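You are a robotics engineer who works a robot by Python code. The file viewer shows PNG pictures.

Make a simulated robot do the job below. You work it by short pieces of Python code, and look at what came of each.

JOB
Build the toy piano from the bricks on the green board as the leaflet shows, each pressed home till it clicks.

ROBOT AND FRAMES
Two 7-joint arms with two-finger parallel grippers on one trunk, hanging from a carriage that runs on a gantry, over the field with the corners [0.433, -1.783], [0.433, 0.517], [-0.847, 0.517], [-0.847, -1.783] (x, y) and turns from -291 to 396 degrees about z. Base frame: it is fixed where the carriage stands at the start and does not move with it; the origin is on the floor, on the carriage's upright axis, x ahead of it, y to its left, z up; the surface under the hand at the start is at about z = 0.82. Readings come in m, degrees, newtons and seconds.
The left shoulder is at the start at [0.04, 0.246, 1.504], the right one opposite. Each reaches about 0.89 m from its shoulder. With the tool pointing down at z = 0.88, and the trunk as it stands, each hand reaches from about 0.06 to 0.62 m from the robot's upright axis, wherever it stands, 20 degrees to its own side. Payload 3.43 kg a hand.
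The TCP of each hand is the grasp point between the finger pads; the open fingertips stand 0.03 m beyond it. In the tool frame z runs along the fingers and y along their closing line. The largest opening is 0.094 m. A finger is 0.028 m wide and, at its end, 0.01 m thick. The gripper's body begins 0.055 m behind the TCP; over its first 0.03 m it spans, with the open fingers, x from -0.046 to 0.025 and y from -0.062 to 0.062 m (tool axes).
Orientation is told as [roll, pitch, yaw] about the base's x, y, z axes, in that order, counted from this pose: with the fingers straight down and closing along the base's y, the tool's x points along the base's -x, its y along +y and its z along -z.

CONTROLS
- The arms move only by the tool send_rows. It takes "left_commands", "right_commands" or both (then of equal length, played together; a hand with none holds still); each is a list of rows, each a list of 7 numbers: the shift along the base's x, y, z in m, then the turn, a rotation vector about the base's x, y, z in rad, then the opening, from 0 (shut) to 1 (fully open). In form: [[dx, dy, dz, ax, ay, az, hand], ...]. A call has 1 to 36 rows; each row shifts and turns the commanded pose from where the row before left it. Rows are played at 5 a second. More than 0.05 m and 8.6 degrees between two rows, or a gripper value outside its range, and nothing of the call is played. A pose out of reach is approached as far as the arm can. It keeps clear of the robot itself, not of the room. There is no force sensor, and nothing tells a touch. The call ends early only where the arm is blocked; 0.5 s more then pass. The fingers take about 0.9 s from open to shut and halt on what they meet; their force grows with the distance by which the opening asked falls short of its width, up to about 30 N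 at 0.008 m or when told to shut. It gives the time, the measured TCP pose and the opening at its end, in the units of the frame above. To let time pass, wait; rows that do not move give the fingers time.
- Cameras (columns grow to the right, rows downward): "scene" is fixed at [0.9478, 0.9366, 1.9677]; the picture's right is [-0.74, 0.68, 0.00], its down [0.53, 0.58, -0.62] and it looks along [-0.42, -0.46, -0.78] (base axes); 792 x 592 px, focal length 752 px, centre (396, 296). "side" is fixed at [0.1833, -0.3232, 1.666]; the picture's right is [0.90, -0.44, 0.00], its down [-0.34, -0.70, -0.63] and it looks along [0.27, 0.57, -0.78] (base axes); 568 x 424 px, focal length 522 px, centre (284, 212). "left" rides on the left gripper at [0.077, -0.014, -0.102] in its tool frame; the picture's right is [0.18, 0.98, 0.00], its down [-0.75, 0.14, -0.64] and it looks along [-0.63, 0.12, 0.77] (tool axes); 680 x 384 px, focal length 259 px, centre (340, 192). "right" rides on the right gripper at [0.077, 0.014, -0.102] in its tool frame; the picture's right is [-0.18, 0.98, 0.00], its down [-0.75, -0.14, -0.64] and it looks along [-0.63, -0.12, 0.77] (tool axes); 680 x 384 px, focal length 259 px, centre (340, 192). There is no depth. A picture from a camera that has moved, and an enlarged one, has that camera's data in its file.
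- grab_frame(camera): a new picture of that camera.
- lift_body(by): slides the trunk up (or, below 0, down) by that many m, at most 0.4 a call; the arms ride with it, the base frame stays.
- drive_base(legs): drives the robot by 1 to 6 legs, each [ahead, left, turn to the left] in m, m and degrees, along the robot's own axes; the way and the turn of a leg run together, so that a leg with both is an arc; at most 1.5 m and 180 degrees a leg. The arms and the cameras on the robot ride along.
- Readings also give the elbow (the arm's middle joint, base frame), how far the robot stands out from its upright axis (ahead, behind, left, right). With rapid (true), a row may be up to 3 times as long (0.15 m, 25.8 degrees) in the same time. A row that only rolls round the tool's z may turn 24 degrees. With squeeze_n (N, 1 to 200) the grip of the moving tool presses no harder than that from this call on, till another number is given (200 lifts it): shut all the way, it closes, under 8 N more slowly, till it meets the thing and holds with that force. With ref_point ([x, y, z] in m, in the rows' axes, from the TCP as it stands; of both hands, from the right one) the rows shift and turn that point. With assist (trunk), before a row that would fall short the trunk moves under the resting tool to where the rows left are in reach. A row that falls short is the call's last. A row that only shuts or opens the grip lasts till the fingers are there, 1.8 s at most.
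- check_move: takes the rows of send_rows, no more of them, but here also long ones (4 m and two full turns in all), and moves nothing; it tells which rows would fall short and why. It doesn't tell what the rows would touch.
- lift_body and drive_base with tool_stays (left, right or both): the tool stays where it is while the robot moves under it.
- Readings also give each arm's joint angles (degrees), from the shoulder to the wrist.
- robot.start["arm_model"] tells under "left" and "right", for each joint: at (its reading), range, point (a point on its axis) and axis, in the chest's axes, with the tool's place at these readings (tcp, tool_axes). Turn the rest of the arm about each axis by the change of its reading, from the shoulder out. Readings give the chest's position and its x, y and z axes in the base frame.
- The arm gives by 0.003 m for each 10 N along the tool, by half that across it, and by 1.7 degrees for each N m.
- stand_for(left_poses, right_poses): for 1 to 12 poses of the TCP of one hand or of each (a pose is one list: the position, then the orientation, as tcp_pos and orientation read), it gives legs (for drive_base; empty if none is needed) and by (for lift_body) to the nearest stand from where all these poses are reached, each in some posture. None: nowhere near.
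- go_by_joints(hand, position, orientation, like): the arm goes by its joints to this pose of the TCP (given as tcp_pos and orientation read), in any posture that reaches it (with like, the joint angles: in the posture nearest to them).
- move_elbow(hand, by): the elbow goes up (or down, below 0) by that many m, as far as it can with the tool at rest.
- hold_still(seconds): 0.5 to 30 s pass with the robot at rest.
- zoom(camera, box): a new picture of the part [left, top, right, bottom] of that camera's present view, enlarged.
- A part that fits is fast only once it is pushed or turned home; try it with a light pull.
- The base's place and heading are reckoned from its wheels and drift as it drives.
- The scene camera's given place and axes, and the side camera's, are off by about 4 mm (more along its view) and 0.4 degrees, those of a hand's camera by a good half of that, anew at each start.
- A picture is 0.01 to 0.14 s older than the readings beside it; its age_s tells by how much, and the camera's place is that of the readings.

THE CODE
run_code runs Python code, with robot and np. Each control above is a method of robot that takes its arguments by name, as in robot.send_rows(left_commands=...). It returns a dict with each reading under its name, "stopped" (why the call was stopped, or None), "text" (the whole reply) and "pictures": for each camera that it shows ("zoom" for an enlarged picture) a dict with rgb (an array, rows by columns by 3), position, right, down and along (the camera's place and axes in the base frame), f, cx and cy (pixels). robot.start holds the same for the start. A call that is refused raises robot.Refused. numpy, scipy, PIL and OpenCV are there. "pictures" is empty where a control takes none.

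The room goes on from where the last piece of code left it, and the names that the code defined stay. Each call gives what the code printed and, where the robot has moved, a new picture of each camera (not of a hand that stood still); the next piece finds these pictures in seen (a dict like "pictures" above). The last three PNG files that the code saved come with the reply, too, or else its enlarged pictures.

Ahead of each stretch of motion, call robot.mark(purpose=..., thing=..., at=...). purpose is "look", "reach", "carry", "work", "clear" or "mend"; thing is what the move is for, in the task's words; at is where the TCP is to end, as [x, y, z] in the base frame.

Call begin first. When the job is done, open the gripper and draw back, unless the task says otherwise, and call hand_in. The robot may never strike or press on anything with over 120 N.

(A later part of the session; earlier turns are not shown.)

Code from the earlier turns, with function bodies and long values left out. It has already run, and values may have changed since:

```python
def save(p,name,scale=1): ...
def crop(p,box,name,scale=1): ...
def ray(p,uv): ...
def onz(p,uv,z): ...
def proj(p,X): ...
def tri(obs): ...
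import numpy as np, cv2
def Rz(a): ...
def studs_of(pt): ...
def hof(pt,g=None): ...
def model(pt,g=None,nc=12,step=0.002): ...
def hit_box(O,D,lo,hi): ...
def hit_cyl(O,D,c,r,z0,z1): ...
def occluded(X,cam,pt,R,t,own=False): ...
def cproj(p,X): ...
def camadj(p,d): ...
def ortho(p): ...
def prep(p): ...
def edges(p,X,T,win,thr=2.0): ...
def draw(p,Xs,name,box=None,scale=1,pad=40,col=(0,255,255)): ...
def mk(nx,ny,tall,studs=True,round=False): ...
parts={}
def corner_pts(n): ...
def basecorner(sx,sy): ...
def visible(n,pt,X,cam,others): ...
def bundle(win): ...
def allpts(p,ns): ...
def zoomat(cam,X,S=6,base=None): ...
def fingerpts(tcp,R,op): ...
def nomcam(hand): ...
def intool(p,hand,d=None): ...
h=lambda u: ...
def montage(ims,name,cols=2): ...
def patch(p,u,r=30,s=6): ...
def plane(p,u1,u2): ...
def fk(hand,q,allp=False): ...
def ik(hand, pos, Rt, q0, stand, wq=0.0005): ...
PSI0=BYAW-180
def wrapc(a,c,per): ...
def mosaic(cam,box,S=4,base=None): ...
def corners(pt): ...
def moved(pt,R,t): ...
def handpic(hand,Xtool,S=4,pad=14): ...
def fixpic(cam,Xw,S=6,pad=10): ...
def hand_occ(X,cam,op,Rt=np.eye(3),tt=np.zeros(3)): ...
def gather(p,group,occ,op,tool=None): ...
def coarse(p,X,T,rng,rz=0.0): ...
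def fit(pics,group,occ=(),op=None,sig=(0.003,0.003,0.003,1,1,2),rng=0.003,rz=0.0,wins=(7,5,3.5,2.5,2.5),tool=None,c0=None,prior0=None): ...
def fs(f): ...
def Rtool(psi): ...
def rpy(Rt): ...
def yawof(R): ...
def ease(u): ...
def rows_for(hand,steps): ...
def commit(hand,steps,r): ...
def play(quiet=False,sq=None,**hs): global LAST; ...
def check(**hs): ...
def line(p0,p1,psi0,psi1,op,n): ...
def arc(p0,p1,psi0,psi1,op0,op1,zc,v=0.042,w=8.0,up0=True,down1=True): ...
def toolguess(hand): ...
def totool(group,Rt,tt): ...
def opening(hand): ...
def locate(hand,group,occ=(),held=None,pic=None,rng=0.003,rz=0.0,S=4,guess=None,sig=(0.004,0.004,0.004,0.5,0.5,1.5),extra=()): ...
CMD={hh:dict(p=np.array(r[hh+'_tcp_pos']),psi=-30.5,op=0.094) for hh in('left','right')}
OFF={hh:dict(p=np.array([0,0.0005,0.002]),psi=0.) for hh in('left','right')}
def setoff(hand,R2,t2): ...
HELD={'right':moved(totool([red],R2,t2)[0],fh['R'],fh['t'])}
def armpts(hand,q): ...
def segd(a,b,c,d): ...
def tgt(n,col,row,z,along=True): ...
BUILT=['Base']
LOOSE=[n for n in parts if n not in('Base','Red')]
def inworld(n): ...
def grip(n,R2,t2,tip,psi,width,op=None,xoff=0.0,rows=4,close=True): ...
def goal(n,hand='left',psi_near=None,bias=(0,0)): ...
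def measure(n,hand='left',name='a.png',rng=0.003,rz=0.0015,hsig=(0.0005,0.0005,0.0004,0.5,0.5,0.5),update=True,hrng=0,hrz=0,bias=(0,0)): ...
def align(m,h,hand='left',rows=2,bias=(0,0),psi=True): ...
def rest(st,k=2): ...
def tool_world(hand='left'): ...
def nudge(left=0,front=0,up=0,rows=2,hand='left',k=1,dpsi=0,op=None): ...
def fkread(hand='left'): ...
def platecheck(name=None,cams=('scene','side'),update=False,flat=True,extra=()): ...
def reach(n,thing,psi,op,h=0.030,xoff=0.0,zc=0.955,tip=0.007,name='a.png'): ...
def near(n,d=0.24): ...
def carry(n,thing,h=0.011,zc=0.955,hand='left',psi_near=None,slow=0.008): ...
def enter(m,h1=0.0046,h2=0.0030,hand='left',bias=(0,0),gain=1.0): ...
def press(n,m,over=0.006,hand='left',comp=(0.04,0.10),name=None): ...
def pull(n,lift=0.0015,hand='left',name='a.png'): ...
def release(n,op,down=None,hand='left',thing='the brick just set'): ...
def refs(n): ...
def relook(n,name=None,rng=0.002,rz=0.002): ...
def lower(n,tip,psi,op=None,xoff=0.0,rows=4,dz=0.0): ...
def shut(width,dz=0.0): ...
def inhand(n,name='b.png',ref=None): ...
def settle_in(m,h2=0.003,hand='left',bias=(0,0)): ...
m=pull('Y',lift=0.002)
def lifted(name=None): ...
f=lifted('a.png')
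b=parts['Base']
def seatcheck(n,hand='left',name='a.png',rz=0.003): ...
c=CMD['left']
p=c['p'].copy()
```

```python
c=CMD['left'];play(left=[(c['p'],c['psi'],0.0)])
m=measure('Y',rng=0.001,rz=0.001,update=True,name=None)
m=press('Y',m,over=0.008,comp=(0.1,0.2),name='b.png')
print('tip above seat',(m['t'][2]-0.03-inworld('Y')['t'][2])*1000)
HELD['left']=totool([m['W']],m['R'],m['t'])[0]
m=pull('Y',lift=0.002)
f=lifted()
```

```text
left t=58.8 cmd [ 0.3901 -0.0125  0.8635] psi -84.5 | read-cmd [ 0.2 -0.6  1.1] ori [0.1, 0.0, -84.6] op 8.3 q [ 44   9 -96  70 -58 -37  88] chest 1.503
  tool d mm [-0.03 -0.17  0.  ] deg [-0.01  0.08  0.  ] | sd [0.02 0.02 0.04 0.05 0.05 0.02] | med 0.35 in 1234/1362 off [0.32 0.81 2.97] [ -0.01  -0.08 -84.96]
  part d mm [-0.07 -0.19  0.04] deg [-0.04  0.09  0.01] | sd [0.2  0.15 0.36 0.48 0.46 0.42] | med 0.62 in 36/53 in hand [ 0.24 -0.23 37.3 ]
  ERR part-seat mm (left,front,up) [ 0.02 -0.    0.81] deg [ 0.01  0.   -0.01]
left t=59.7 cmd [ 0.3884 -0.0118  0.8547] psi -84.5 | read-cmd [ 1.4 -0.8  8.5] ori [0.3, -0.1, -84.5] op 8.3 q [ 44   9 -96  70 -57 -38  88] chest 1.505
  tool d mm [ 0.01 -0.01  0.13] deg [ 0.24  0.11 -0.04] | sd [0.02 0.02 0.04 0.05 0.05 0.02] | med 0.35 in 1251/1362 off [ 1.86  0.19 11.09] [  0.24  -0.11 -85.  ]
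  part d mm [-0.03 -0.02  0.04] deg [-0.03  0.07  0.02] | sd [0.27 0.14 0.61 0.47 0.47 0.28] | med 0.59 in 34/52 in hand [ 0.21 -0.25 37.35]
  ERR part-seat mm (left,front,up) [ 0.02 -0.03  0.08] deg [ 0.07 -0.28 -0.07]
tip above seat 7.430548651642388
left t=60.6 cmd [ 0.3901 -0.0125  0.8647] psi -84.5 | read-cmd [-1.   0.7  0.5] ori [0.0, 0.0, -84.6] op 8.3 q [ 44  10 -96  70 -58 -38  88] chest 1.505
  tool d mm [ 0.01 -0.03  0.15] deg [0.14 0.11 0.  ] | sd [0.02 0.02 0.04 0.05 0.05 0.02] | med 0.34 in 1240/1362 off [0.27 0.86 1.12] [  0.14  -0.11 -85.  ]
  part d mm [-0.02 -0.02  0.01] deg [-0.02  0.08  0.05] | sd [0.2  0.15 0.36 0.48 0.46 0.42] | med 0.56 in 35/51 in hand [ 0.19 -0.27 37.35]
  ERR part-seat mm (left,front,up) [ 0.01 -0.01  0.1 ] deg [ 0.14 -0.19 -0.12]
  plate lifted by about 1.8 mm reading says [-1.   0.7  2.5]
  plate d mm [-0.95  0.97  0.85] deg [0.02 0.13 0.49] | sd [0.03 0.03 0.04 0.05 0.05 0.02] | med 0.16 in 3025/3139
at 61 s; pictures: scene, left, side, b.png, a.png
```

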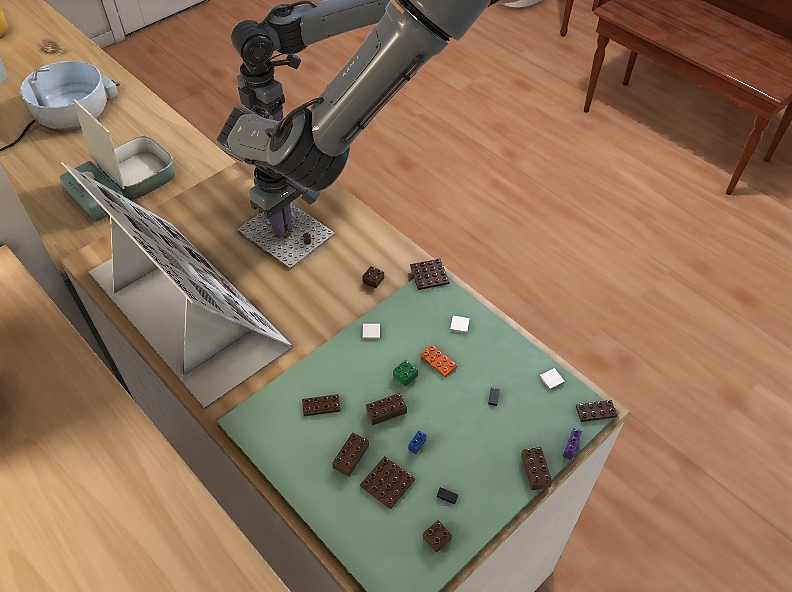

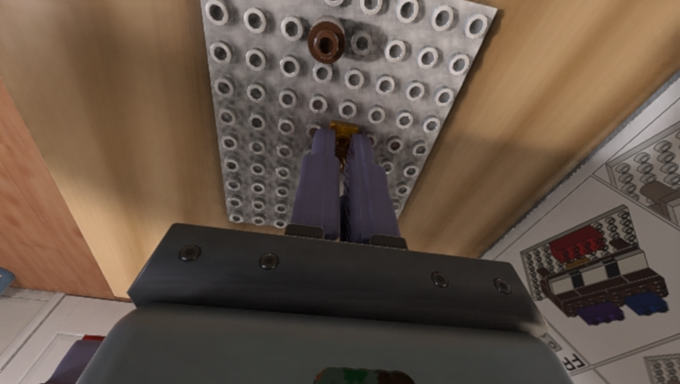

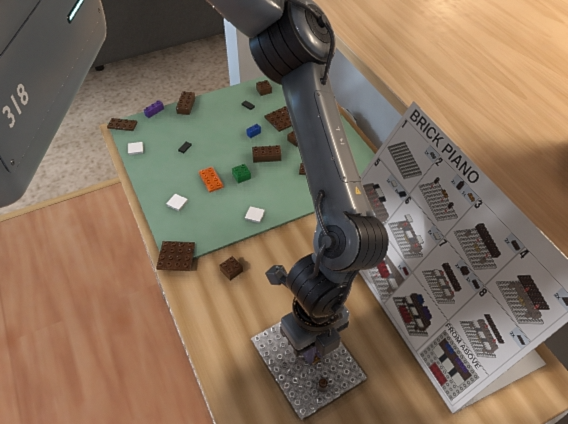

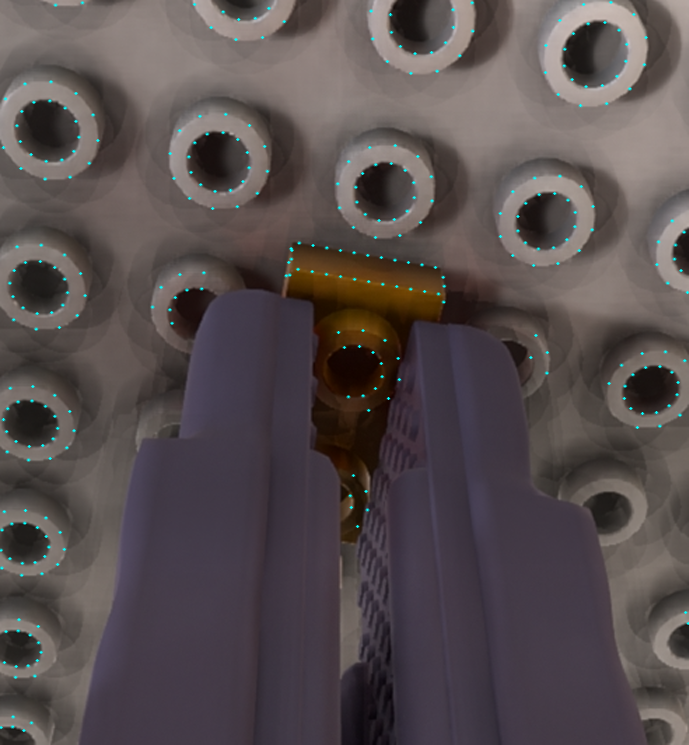

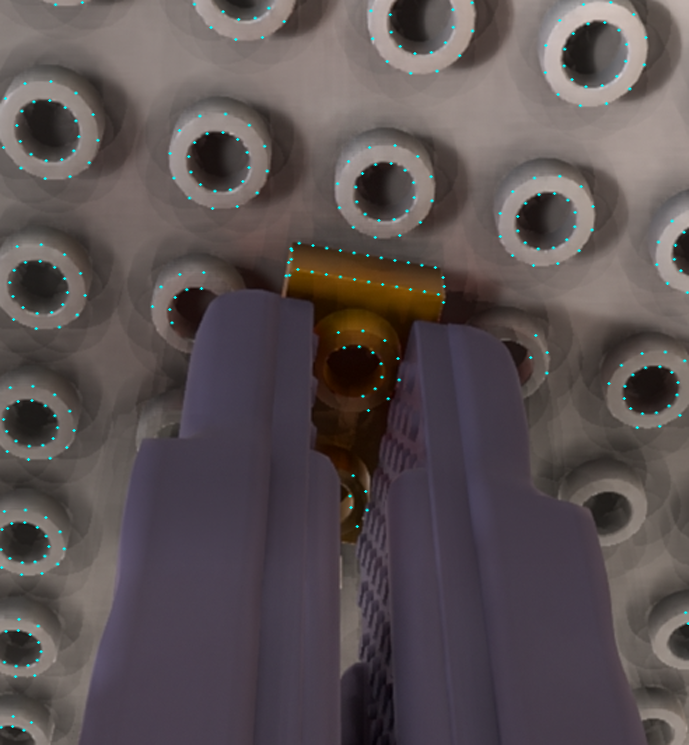

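```python
def clearance(n,psi,op,xoff=0.0):
    pt=parts[n];Rt=Rtool(psi);c=pt['t']+Rt@np.array([xoff,0,0]);out={}
    P=np.array([[x,s*(op/2+y),0] for s in(-1,1) for x in np.linspace(-0.016,0.016,9) for y in(0,0.004,0.008,0.012,0.016)])@Rt.T+c
    for k in LOOSE:
        if k==n:continue
        q=parts[k];O=np.abs(((P-q['t'])@q['R'])[:,:2])-[q['nx']*0.008,q['ny']*0.008];d=np.linalg.norm(np.maximum(O,0),axis=1).min()
        if d<0.02:out[k]=round(d*1000,1)
    return out
def pickpsi(n,c=None):
    pt=parts[n];yw=np.degrees(pt['yaw']);c=PSI0 if c is None else c
    if n in('K1','K2'):return wrapc(yw-90,c,180)
    return wrapc(yw,c,90 if pt['nx']==pt['ny'] else 180)
for n,w in dict(B24a=32,B24c=32,B24b=32,P44a=64,P44b=64,W1=32,W2=32,W3=32,K1=32,K2=32,B22a=32,B22b=32,P24a=32,P24b=32,Bl=16,Pu=16).items():
    print(n,round(pickpsi(n)),clearance(n,pickpsi(n),w/1000+0.014))
release('Y',0.020,down=0.0012)
R2,t2=reach('B24a','brown 2x4 brick, step 3',pickpsi('B24a'),0.046,tip=0.008)
f,ps=platecheck(update=True)
```

```text
B24a -21 {}
B24c -123 {'Pu': np.float64(11.7)}
B24b -162 {'P44b': np.float64(3.1)}
P44a -119 {}
P44b -81 {'Bl': np.float64(12.0)}
W1 -43 {}
W2 -54 {}
W3 -105 {}
K1 -157 {'P44b': np.float64(18.7)}
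K2 -55 {}
B22a -74 {}
B22b -93 {'K1': np.float64(19.7)}
P24a -34 {}
P24b -35 {}
Bl -167 {}
Pu -159 {}
left t=65.4 cmd [0.5184 0.4464 0.8874] psi -21.0 | read-cmd [ 1.5 -0.1  1.7] ori [-0.1, 0.0, -21.4] op 46.5 q [ 26  75 -90  96 -27 -18 108] chest 1.505
  tool d mm [ 1.59 -0.03 -1.24] deg [-0.16 -0.07 -0.25] | sd [0.03 0.02 0.04 0.01 0.04 0.01] | med 0.26 in 1380/1480 [1.56 0.71 2.26] [ -0.16   0.07 -21.37] fk-cmd [2.7 0.3 0.1]
  plate d mm [-0.89  1.18 -0.  ] deg [-0.   -0.    0.48] | sd [0.02 0.02 0.02 0.01 0.01 0.02] | med 0.17 in 5317/5402
at 65 s; pictures: scene, left, side, a.png
```

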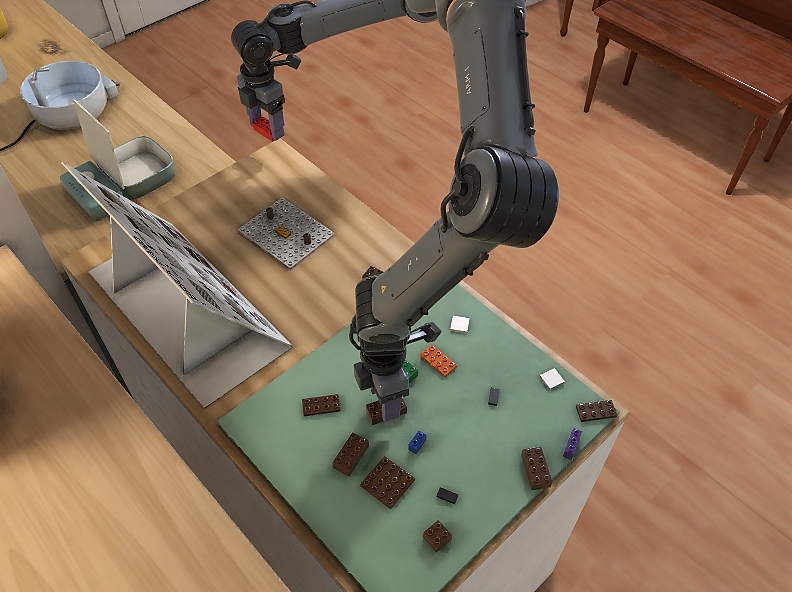

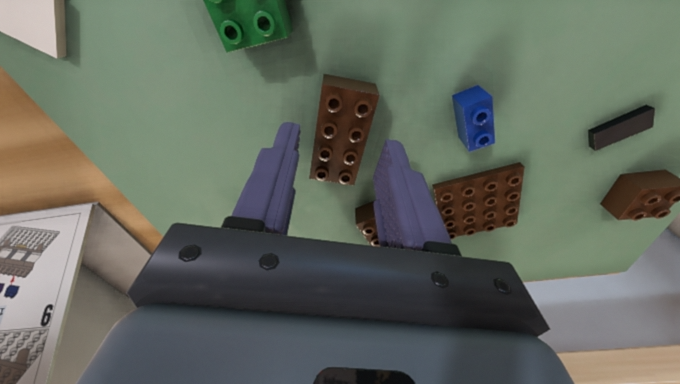

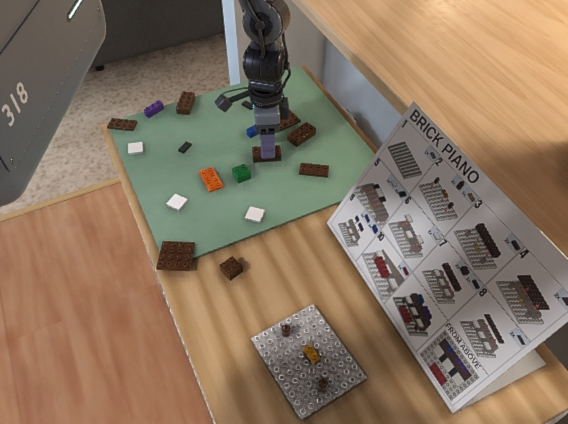

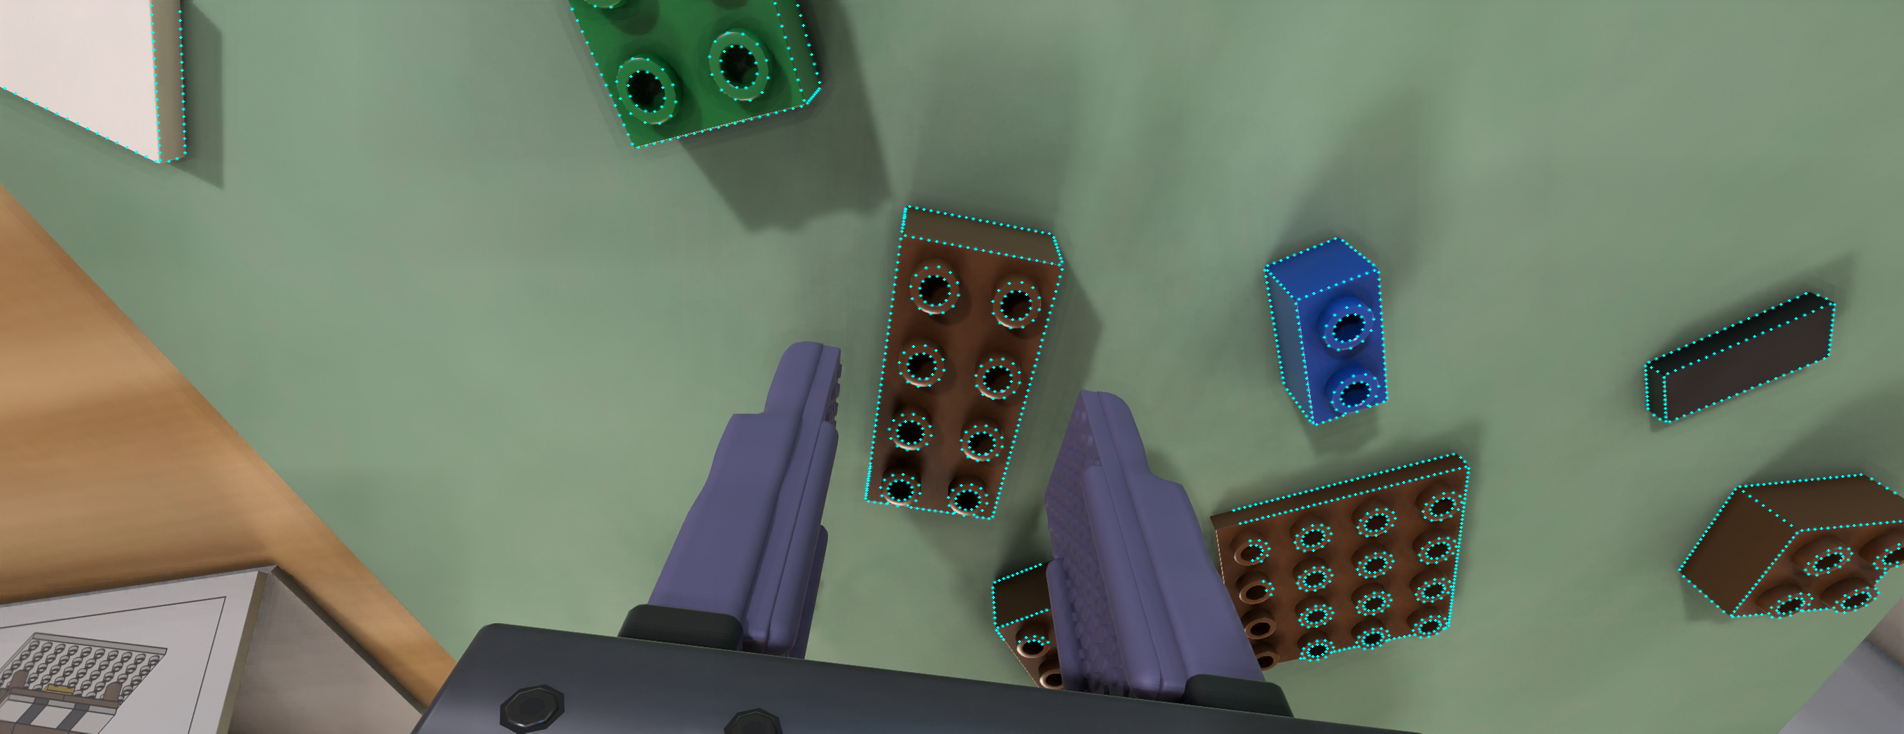

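```python
grip('B24a',R2,t2,0.008,pickpsi('B24a'),0.0316,op=0.044)
pic=inhand('B24a',name=None)
PSI0=np.degrees(parts['Base']['yaw'])-180
OFFP=dict(p=np.array([0.0003,0.0015,0.0028]),psi=-0.25)
carry('B24a','brown 2x4 brick, step 3',h=0.010)
m=measure('B24a',update=False,rz=0.003)
```

```text
left t=67.2 cmd [0.5169 0.4469 0.8667] psi -20.8 | read-cmd [-0.6  0.6  0.5] ori [-0.2, 0.1, -20.9] op 30.6 q [ 28  73 -95  92 -25 -17 109] chest 1.503
  tool d mm [-2.49  0.02  0.02] deg [-0.18 -0.2   0.23] | sd [0.03 0.03 0.03 0.01 0.04 0.01] | med 0.28 in 954/1015 [-0.64  1.63  2.28] [ -0.18   0.2  -20.89]
  part d mm [ 0.09 -0.27 -0.04] deg [ 0.03  0.17 -0.15] | sd [0.12 0.12 0.16 0.3  0.18 0.11] | med 0.38 in 240/290
  in hand [-2.42 -0.22 37.98] [ -0.16   0.03 179.92]
left t=71.8 cmd [ 0.4159 -0.0389  0.8735] psi -84.2 | read-cmd [ 0.1 -0.1  1.7] ori [0.0, 0.0, -84.3] op 30.6 q [ 47   6 -96  64 -59 -33  87] chest 1.504
  fk-cmd [0.1 0.6 1.2]
  tool d mm [ 0.46  0.55 -0.55] deg [-0.01  0.03  0.16] | sd [0.03 0.03 0.1  0.08 0.07 0.02] | med 0.38 in 1037/1132 off [-0.19  1.    2.25] [ -0.01  -0.03 -84.28]
  part d mm [ 0.08 -0.09 -0.08] deg [ 0.12  0.02 -0.12] | sd [0.13 0.1  0.16 0.26 0.16 0.12] | med 0.36 in 252/298 in hand [-2.34 -0.31 37.9 ]
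  ERR part-seat mm (left,front,up) [-0.39  0.63  9.53] deg [-0.04 -0.02  0.28]
at 72 s; pictures: scene, left, side, a.png
```

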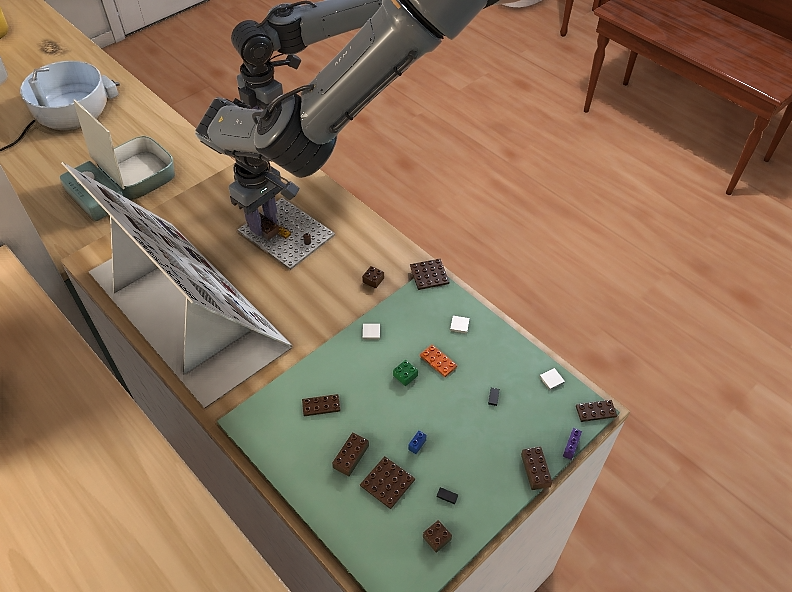

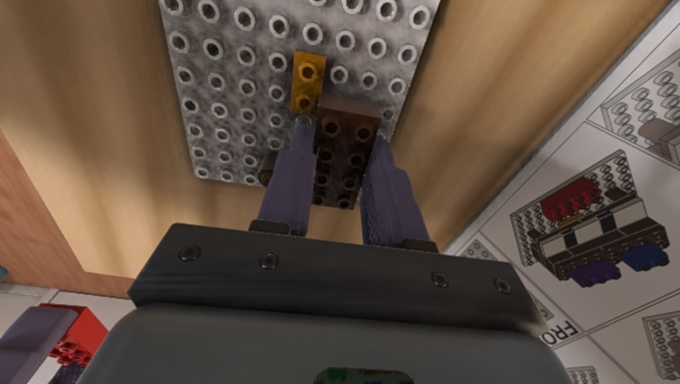

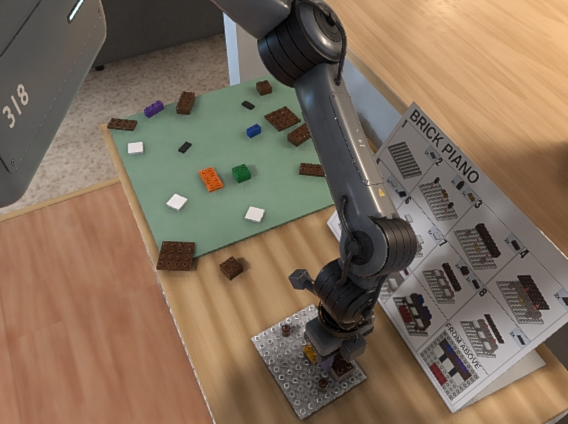

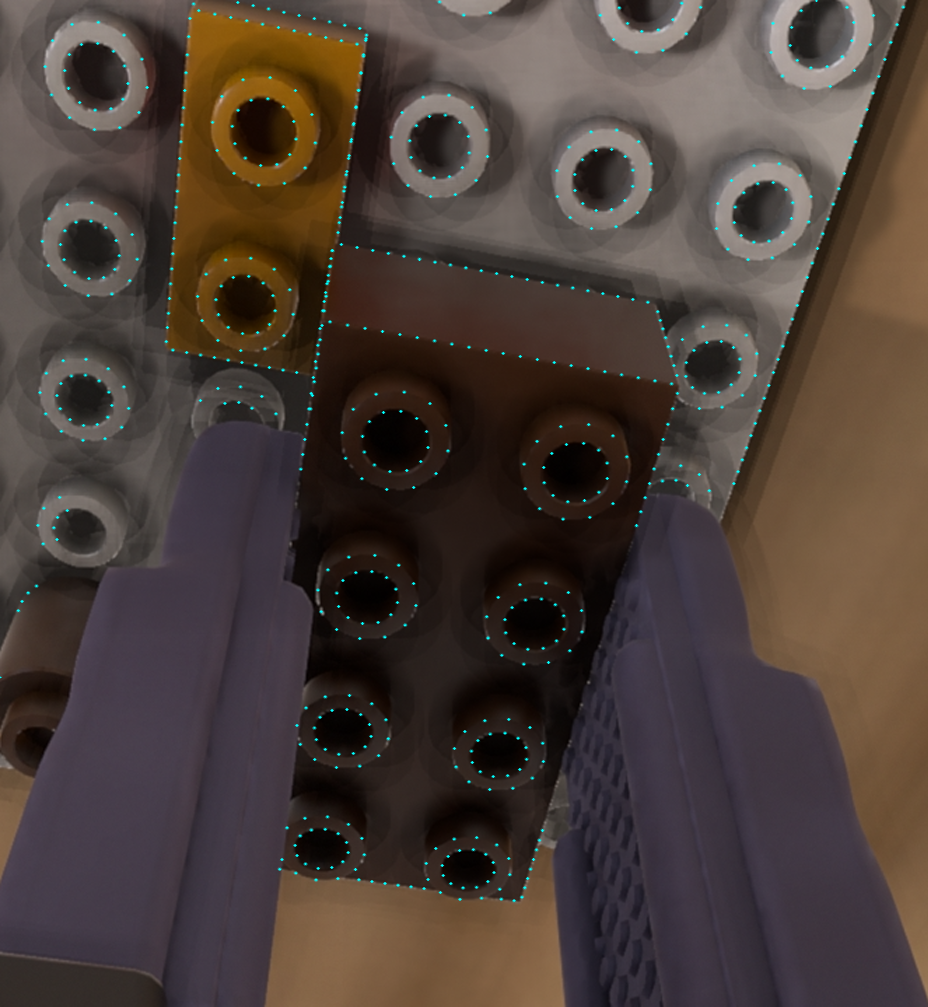

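```python
robot.mark(purpose='work',thing='press the 2x4 brick home',at=list(map(float,goal('B24a')[1])))
def settle_in(m,h2=0.003,hand='left',bias=(0,0),h1=0.0056):
    st=align(m,h1,hand,rows=2,bias=bias);p=st[-1][0];d=h1-h2
    st+=[(p-[0,0,d*k],st[-1][1],st[-1][2]) for k in(0.3,0.65,1,1)]
    play(**{hand:st})
settle_in(m,bias=(0,-0.0002),h1=0.0076)
m=measure('B24a',rng=0.001,rz=0.003,update=False)
```

```text
left t=73.1 cmd [ 0.4167 -0.0384  0.867 ] psi -84.5 | read-cmd [-0.2  1.8  1.8] ori [-0.1, 0.2, -84.3] op 30.6 q [ 47   6 -98  63 -58 -32  87] chest 1.504
  tool d mm [-1.03 -0.93  1.22] deg [-0.08 -0.08  0.29] | sd [0.03 0.03 0.09 0.07 0.06 0.02] | med 0.40 in 1049/1168 off [0.68 2.08 3.47] [ -0.08   0.08 -84.27]
  part d mm [ 0.06 -0.07 -0.06] deg [ 0.1  -0.01 -0.06] | sd [0.12 0.1  0.16 0.24 0.16 0.12] | med 0.31 in 255/298 in hand [-2.36 -0.29 37.93]
  ERR part-seat mm (left,front,up) [ 1.04 -1.16  4.19] deg [0.04 0.03 0.22]
at 73 s; pictures: scene, left, side, a.png
```

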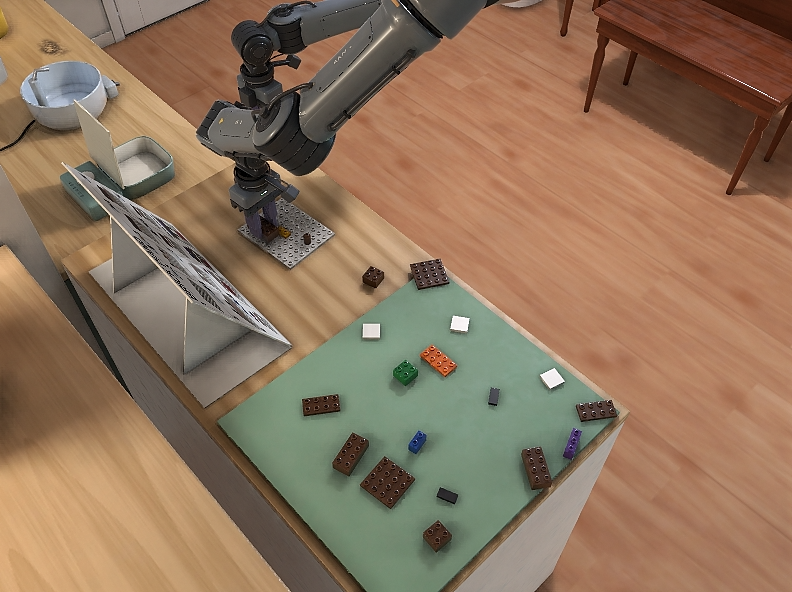

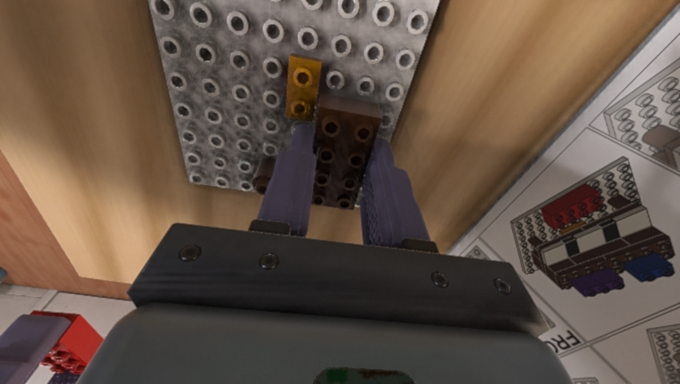

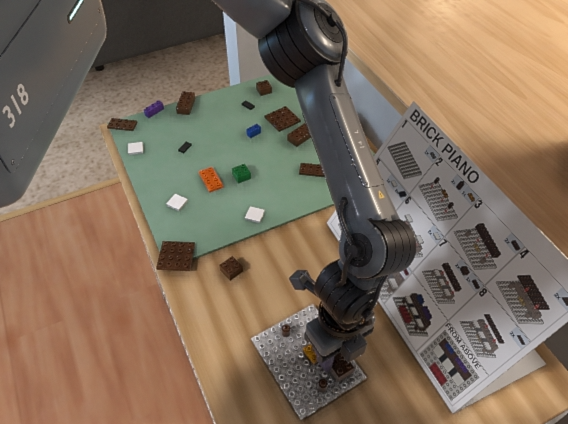

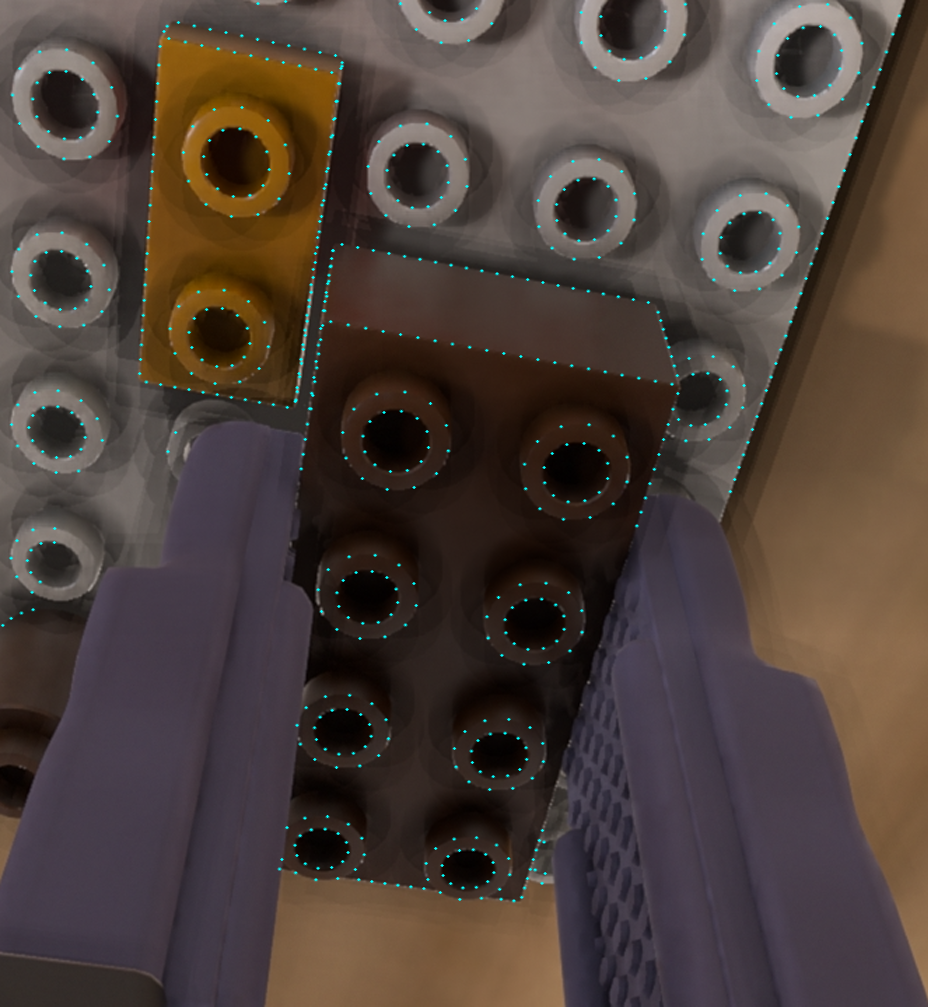

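```python
def slide(m,dz=-0.0004,hand='left',gain=1.0,bias=(0,0)):
    c=CMD[hand];b=parts['Base']['R']@np.array([bias[0],bias[1],0]);mm=dict(m);e=m['ew']-b;mm['ew']=np.r_[e[:2]*gain,0]
    st=align(mm,0.0,hand,rows=2);p=st[-1][0]+[0,0,dz]
    play(**{hand:st+[(p,st[-1][1],st[-1][2])]*2})
slide(m)
m=measure('B24a',rng=0.001,rz=0.002,update=False)
```

```text
left t=74.0 cmd [ 0.4157 -0.0396  0.8666] psi -84.7 | read-cmd [-0.5  0.6  1.9] ori [-0.1, 0.2, -84.9] op 30.6 q [ 47   5 -98  62 -58 -32  87] chest 1.504
  tool d mm [-0.1   0.09 -0.42] deg [-0.12 -0.12  0.02] | sd [0.03 0.03 0.09 0.07 0.06 0.02] | med 0.40 in 1024/1143 off [0.65 2.11 3.05] [ -0.12   0.12 -84.47]
  part d mm [ 0.06 -0.13 -0.07] deg [ 0.23  0.01 -0.07] | sd [0.12 0.1  0.16 0.26 0.16 0.11] | med 0.27 in 255/298 in hand [-2.36 -0.35 37.91]
  ERR part-seat mm (left,front,up) [0.07 0.11 3.39] deg [0.08 0.2  0.03]
at 74 s; pictures: scene, side, a.png
```

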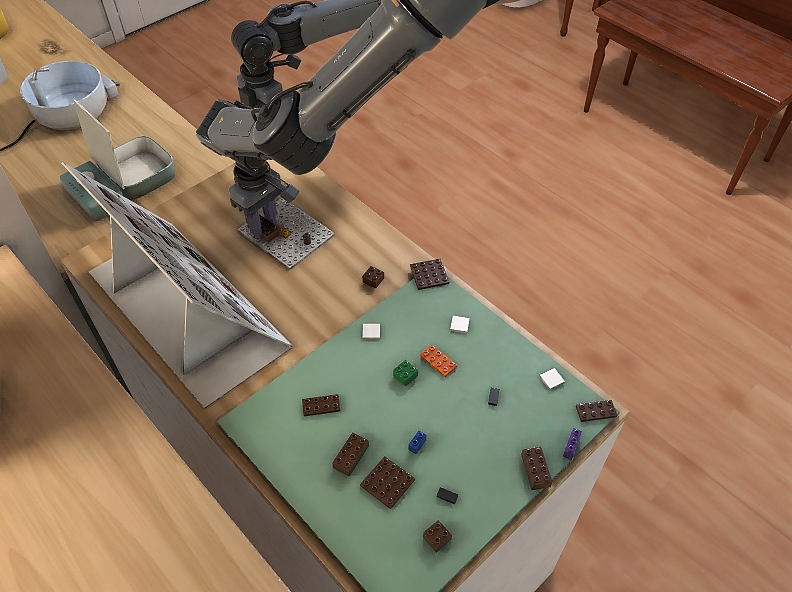

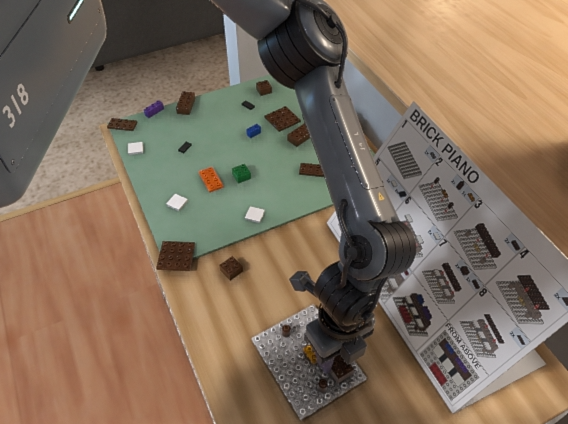

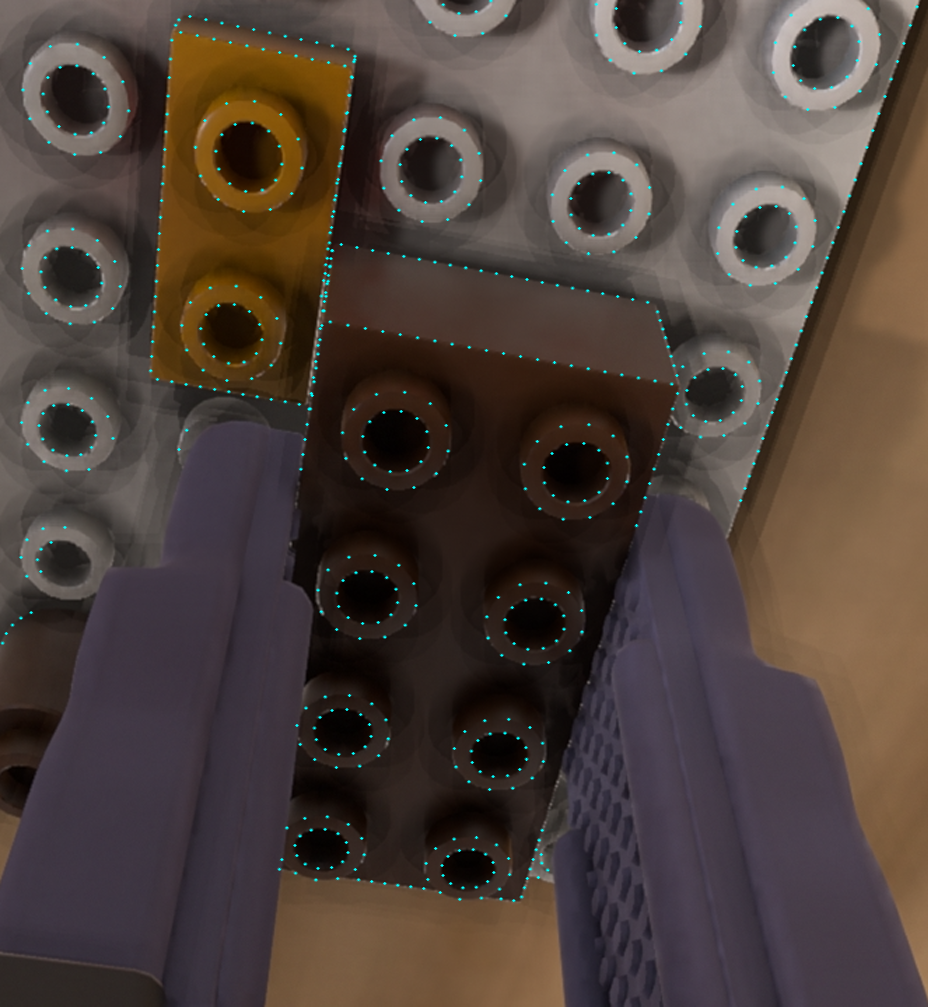

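```python
m=press('B24a',m,over=0.009,comp=(0.1,0.17),name='a.png')
```

```text
left t=75.3 cmd [ 0.4141 -0.0388  0.8542] psi -84.7 | read-cmd [ 1.6 -1.4  9.5] ori [-0.1, 0.3, -84.9] op 30.6 q [ 47   5 -98  61 -57 -32  86] chest 1.504
  tool d mm [-0.05  0.06 -0.06] deg [-0.05 -0.17 -0.01] | sd [0.03 0.02 0.09 0.07 0.06 0.02] | med 0.39 in 1048/1151 off [ 2.23  1.33 12.  ] [ -0.05   0.17 -84.49]
  part d mm [ 0.05 -0.07 -0.11] deg [ 0.11 -0.06 -0.12] | sd [0.12 0.1  0.16 0.26 0.15 0.11] | med 0.29 in 256/291 in hand [-2.38 -0.3  37.87]
  ERR part-seat mm (left,front,up) [ 0.05  0.04 -0.02] deg [0.08 0.   0.07]
at 75 s; pictures: scene, left, side, a.png
```

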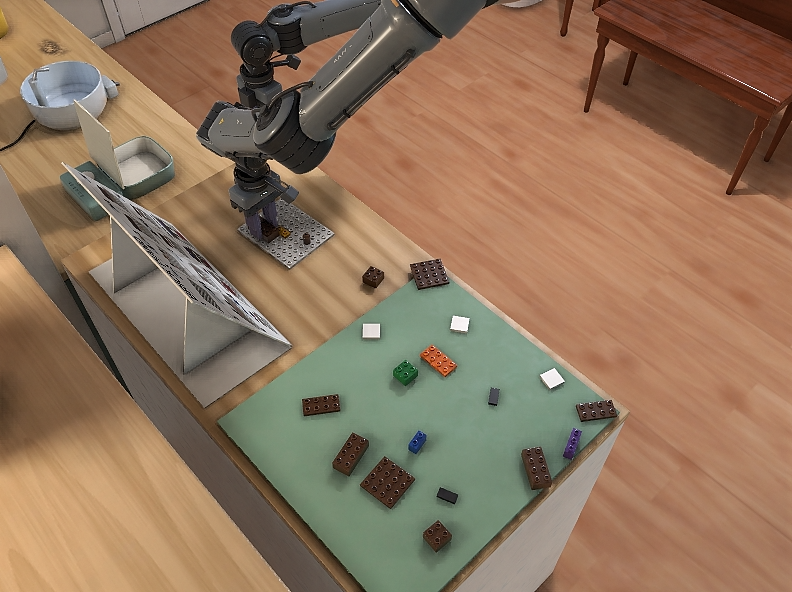

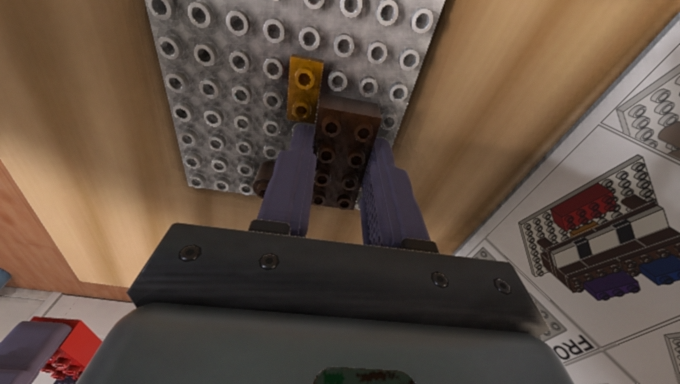

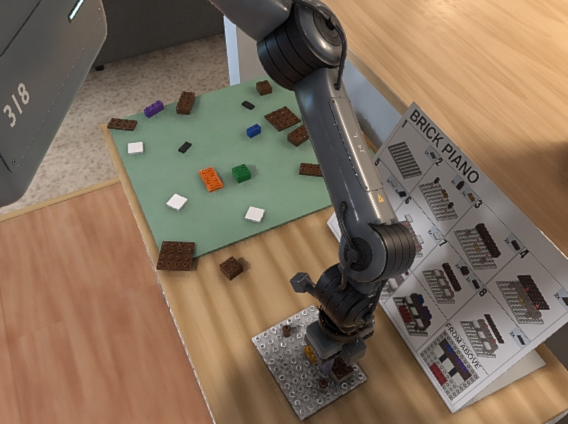

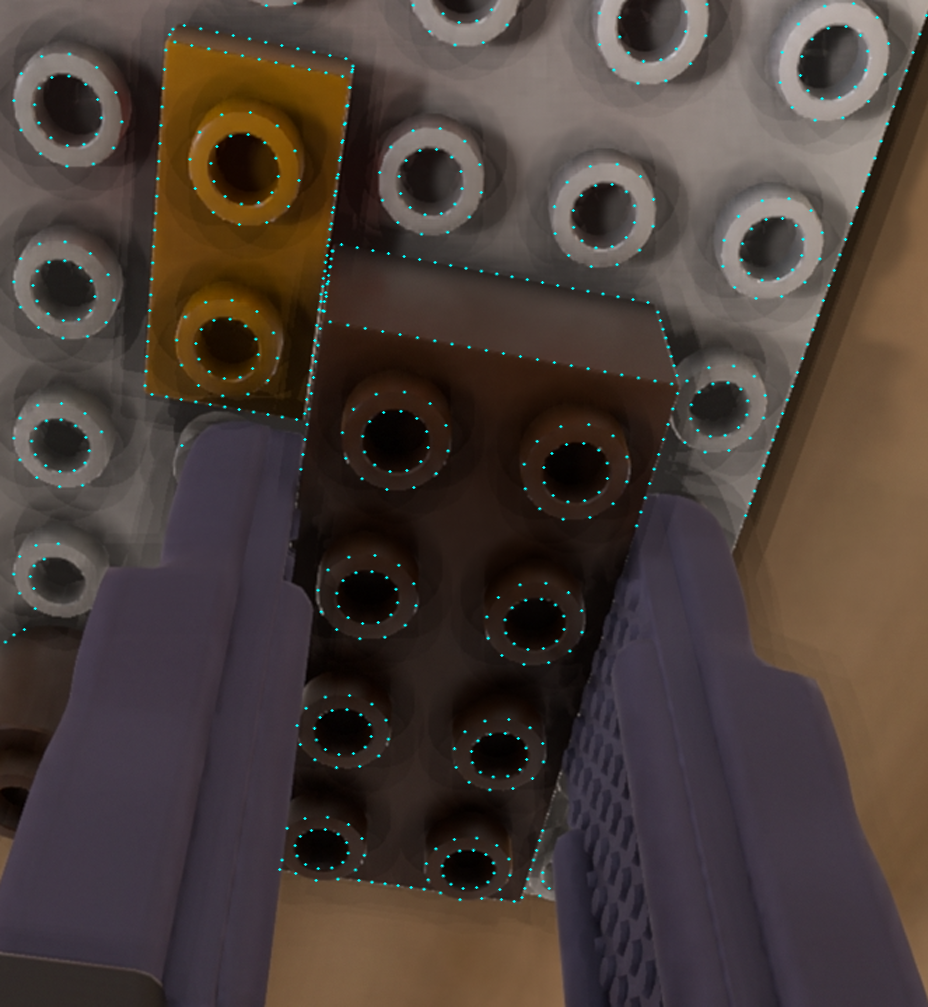

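```python
def test_and_release(n,op,lift=0.0022,hand='left'):
    m=pull(n,lift=lift,hand=hand,name=None);f=lifted()
    T=inworld(n);up=(f['R']@T['t']+f['t']-T['t'])[2]*1000
    print('  PULL: base rose %.2f mm there; part over seat %.2f'%(up,m['e'][2]*1000))
    if up<0.3 or m['e'][2]>0.0004: raise RuntimeError('not proven')
    release(n,op,down=up/1000+0.0002,hand=hand)
test_and_release('B24a',0.038)
R2,t2=reach('B24c','second brown 2x4 brick, step 3',pickpsi('B24c'),0.044,tip=0.008)
f,ps=platecheck(update=True)
```

```text
left t=76.2 cmd [ 0.4157 -0.0396  0.8654] psi -84.7 | read-cmd [-0.2 -0.5 -1.7] ori [-0.1, 0.2, -84.8] op 30.6 q [ 47   5 -98  62 -58 -32  86] chest 1.504
  tool d mm [-0.05  0.05 -0.06] deg [-0.07 -0.16  0.01] | sd [0.03 0.02 0.09 0.07 0.06 0.02] | med 0.41 in 1031/1150 off [0.64 2.08 0.8 ] [ -0.07   0.16 -84.48]
  part d mm [ 0.06 -0.08 -0.13] deg [ 0.13 -0.04 -0.14] | sd [0.12 0.11 0.16 0.27 0.15 0.12] | med 0.28 in 254/291 in hand [-2.37 -0.3  37.86]
  ERR part-seat mm (left,front,up) [ 0.06  0.04 -0.  ] deg [0.08 0.05 0.1 ]
  plate lifted by about 2.3 mm reading says [-0.2 -0.5  0.5]
  plate d mm [ 0.14 -1.04 -0.05] deg [ 0.02  0.01 -0.35] | sd [0.02 0.03 0.04 0.04 0.05 0.02] | med 0.18 in 3495/3776
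  PULL: base rose -0.06 mm there; part over seat -0.00
Traceback (most recent call last):
  File "code54", line 8, in <module>
    test_and_release('B24a',0.038)
    ~~~~~~~~~~~~~~~~^^^^^^^^^^^^^^
  File "code54", line 6, in test_and_release
    if up<0.3 or m['e'][2]>0.0004: raise RuntimeError('not proven')
                                   ^^^^^^^^^^^^^^^^^^^^^^^^^^^^^^^^
RuntimeError: not proven
at 76 s; pictures: scene, side, 819_zoom.png, 820_zoom.png, 821_zoom.png
```

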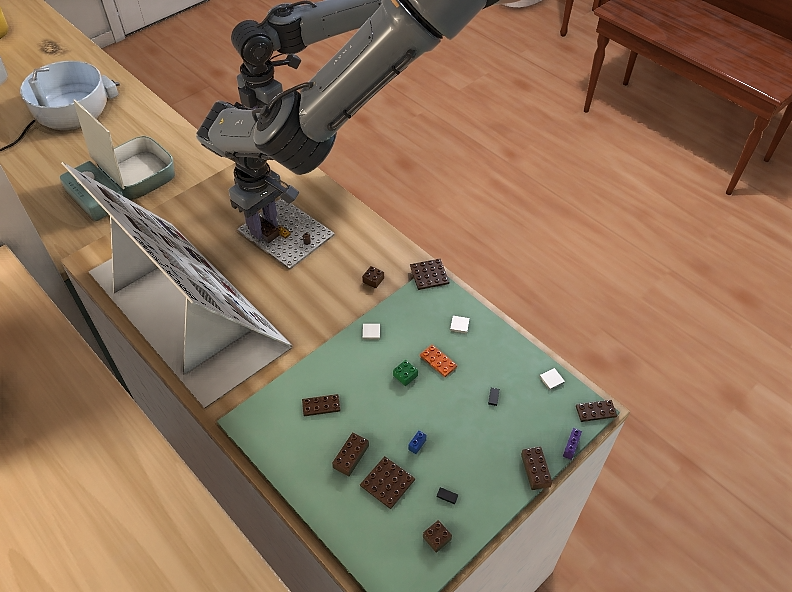

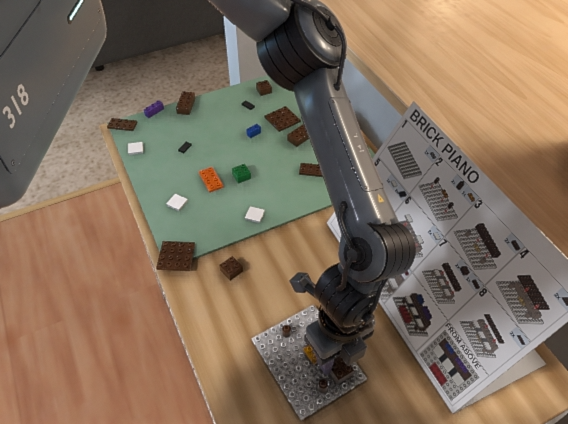

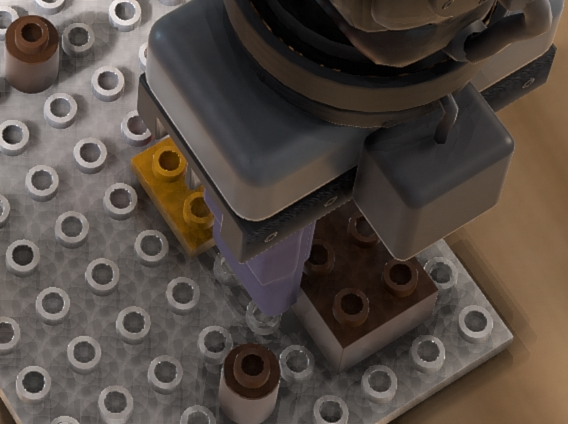

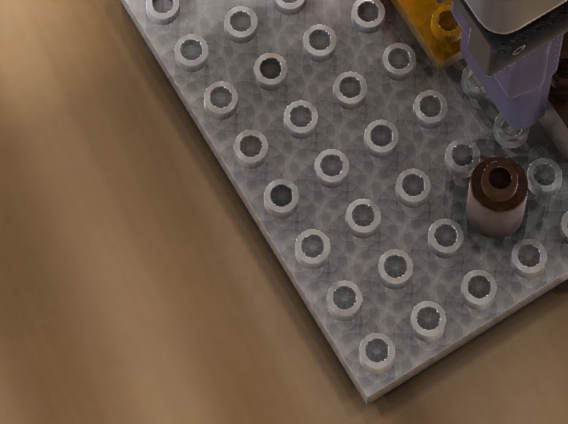

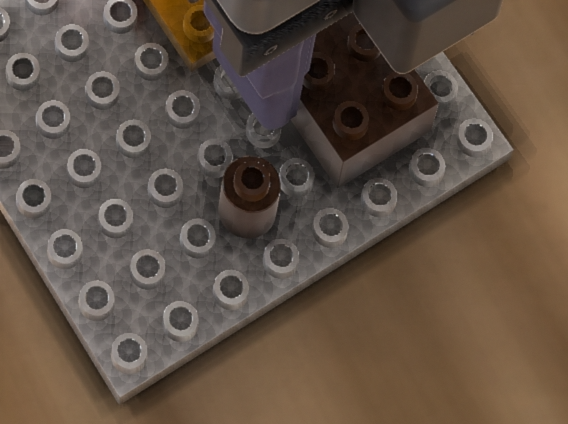

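```python
def test_and_release(n,op,lift=0.0035,hand='left'):
    for k in range(2):
        m=pull(n,lift=lift+0.0015*k,hand=hand,name=None);f=lifted('c.png')
        T=inworld(n);up=(f['R']@T['t']+f['t']-T['t'])[2]*1000
        print('  PULL: base rose %.2f mm there; part over seat %.2f'%(up,m['e'][2]*1000))
        if m['e'][2]>0.0004: raise RuntimeError('came loose')
        if up>0.3:break
    else: raise RuntimeError('not proven')
    release(n,op,down=up/1000+0.0003,hand=hand)
test_and_release('B24a',0.038,lift=0.0037)
R2,t2=reach('B24c','second brown 2x4 brick, step 3',pickpsi('B24c'),0.044,tip=0.008)
f,ps=platecheck(update=True)
```

```text
left t=77.2 cmd [ 0.4157 -0.0396  0.8669] psi -84.7 | read-cmd [ 0.6  0.9 -1.2] ori [0.0, 0.1, -84.8] op 30.6 q [ 47   5 -97  62 -58 -32  86] chest 1.504
  tool d mm [-0.05  0.05 -0.06] deg [-0.07 -0.15  0.  ] | sd [0.03 0.02 0.09 0.07 0.06 0.02] | med 0.40 in 1031/1149 off [ 0.64  2.08 -0.7 ] [ -0.07   0.15 -84.48]
  part d mm [ 0.05 -0.08 -0.12] deg [ 0.14 -0.07 -0.14] | sd [0.12 0.11 0.16 0.27 0.16 0.11] | med 0.27 in 250/291 in hand [-2.37 -0.3  37.86]
  ERR part-seat mm (left,front,up) [ 0.05  0.04 -0.01] deg [0.05 0.06 0.1 ]
  plate lifted by about 3.8 mm reading says [0.6 0.9 2.5]
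  plate d mm [-0.01 -0.88  1.65] deg [-0.09 -0.02 -0.3 ] | sd [0.02 0.03 0.04 0.04 0.05 0.02] | med 0.17 in 3442/3741
  PULL: base rose 1.70 mm there; part over seat -0.01
left t=83.2 cmd [0.4146 0.6935 0.8874] psi -123.2 | read-cmd [-0.5 -3.3  1.8] ori [-0.1, 0.2, -123.4] op 44.2 q [  20   83 -122   81   12    2    1] chest 1.502
  tool d mm [ 2.87 -2.25  0.34] deg [-0.08 -0.06 -0.14] | sd [0.03 0.03 0.04 0.02 0.04 0.01] | med 0.35 in 899/1021 [ 0.31 -2.48  3.83] [  -0.08    0.06 -123.43] fk-cmd [-1.7 -2.1  2. ]
  plate d mm [ 0.81 -0.73 -0.01] deg [ 0.   -0.   -0.27] | sd [0.02 0.02 0.02 0.01 0.01 0.02] | med 0.18 in 5482/5640
at 83 s; pictures: scene, left, side, c.png, a.png
```

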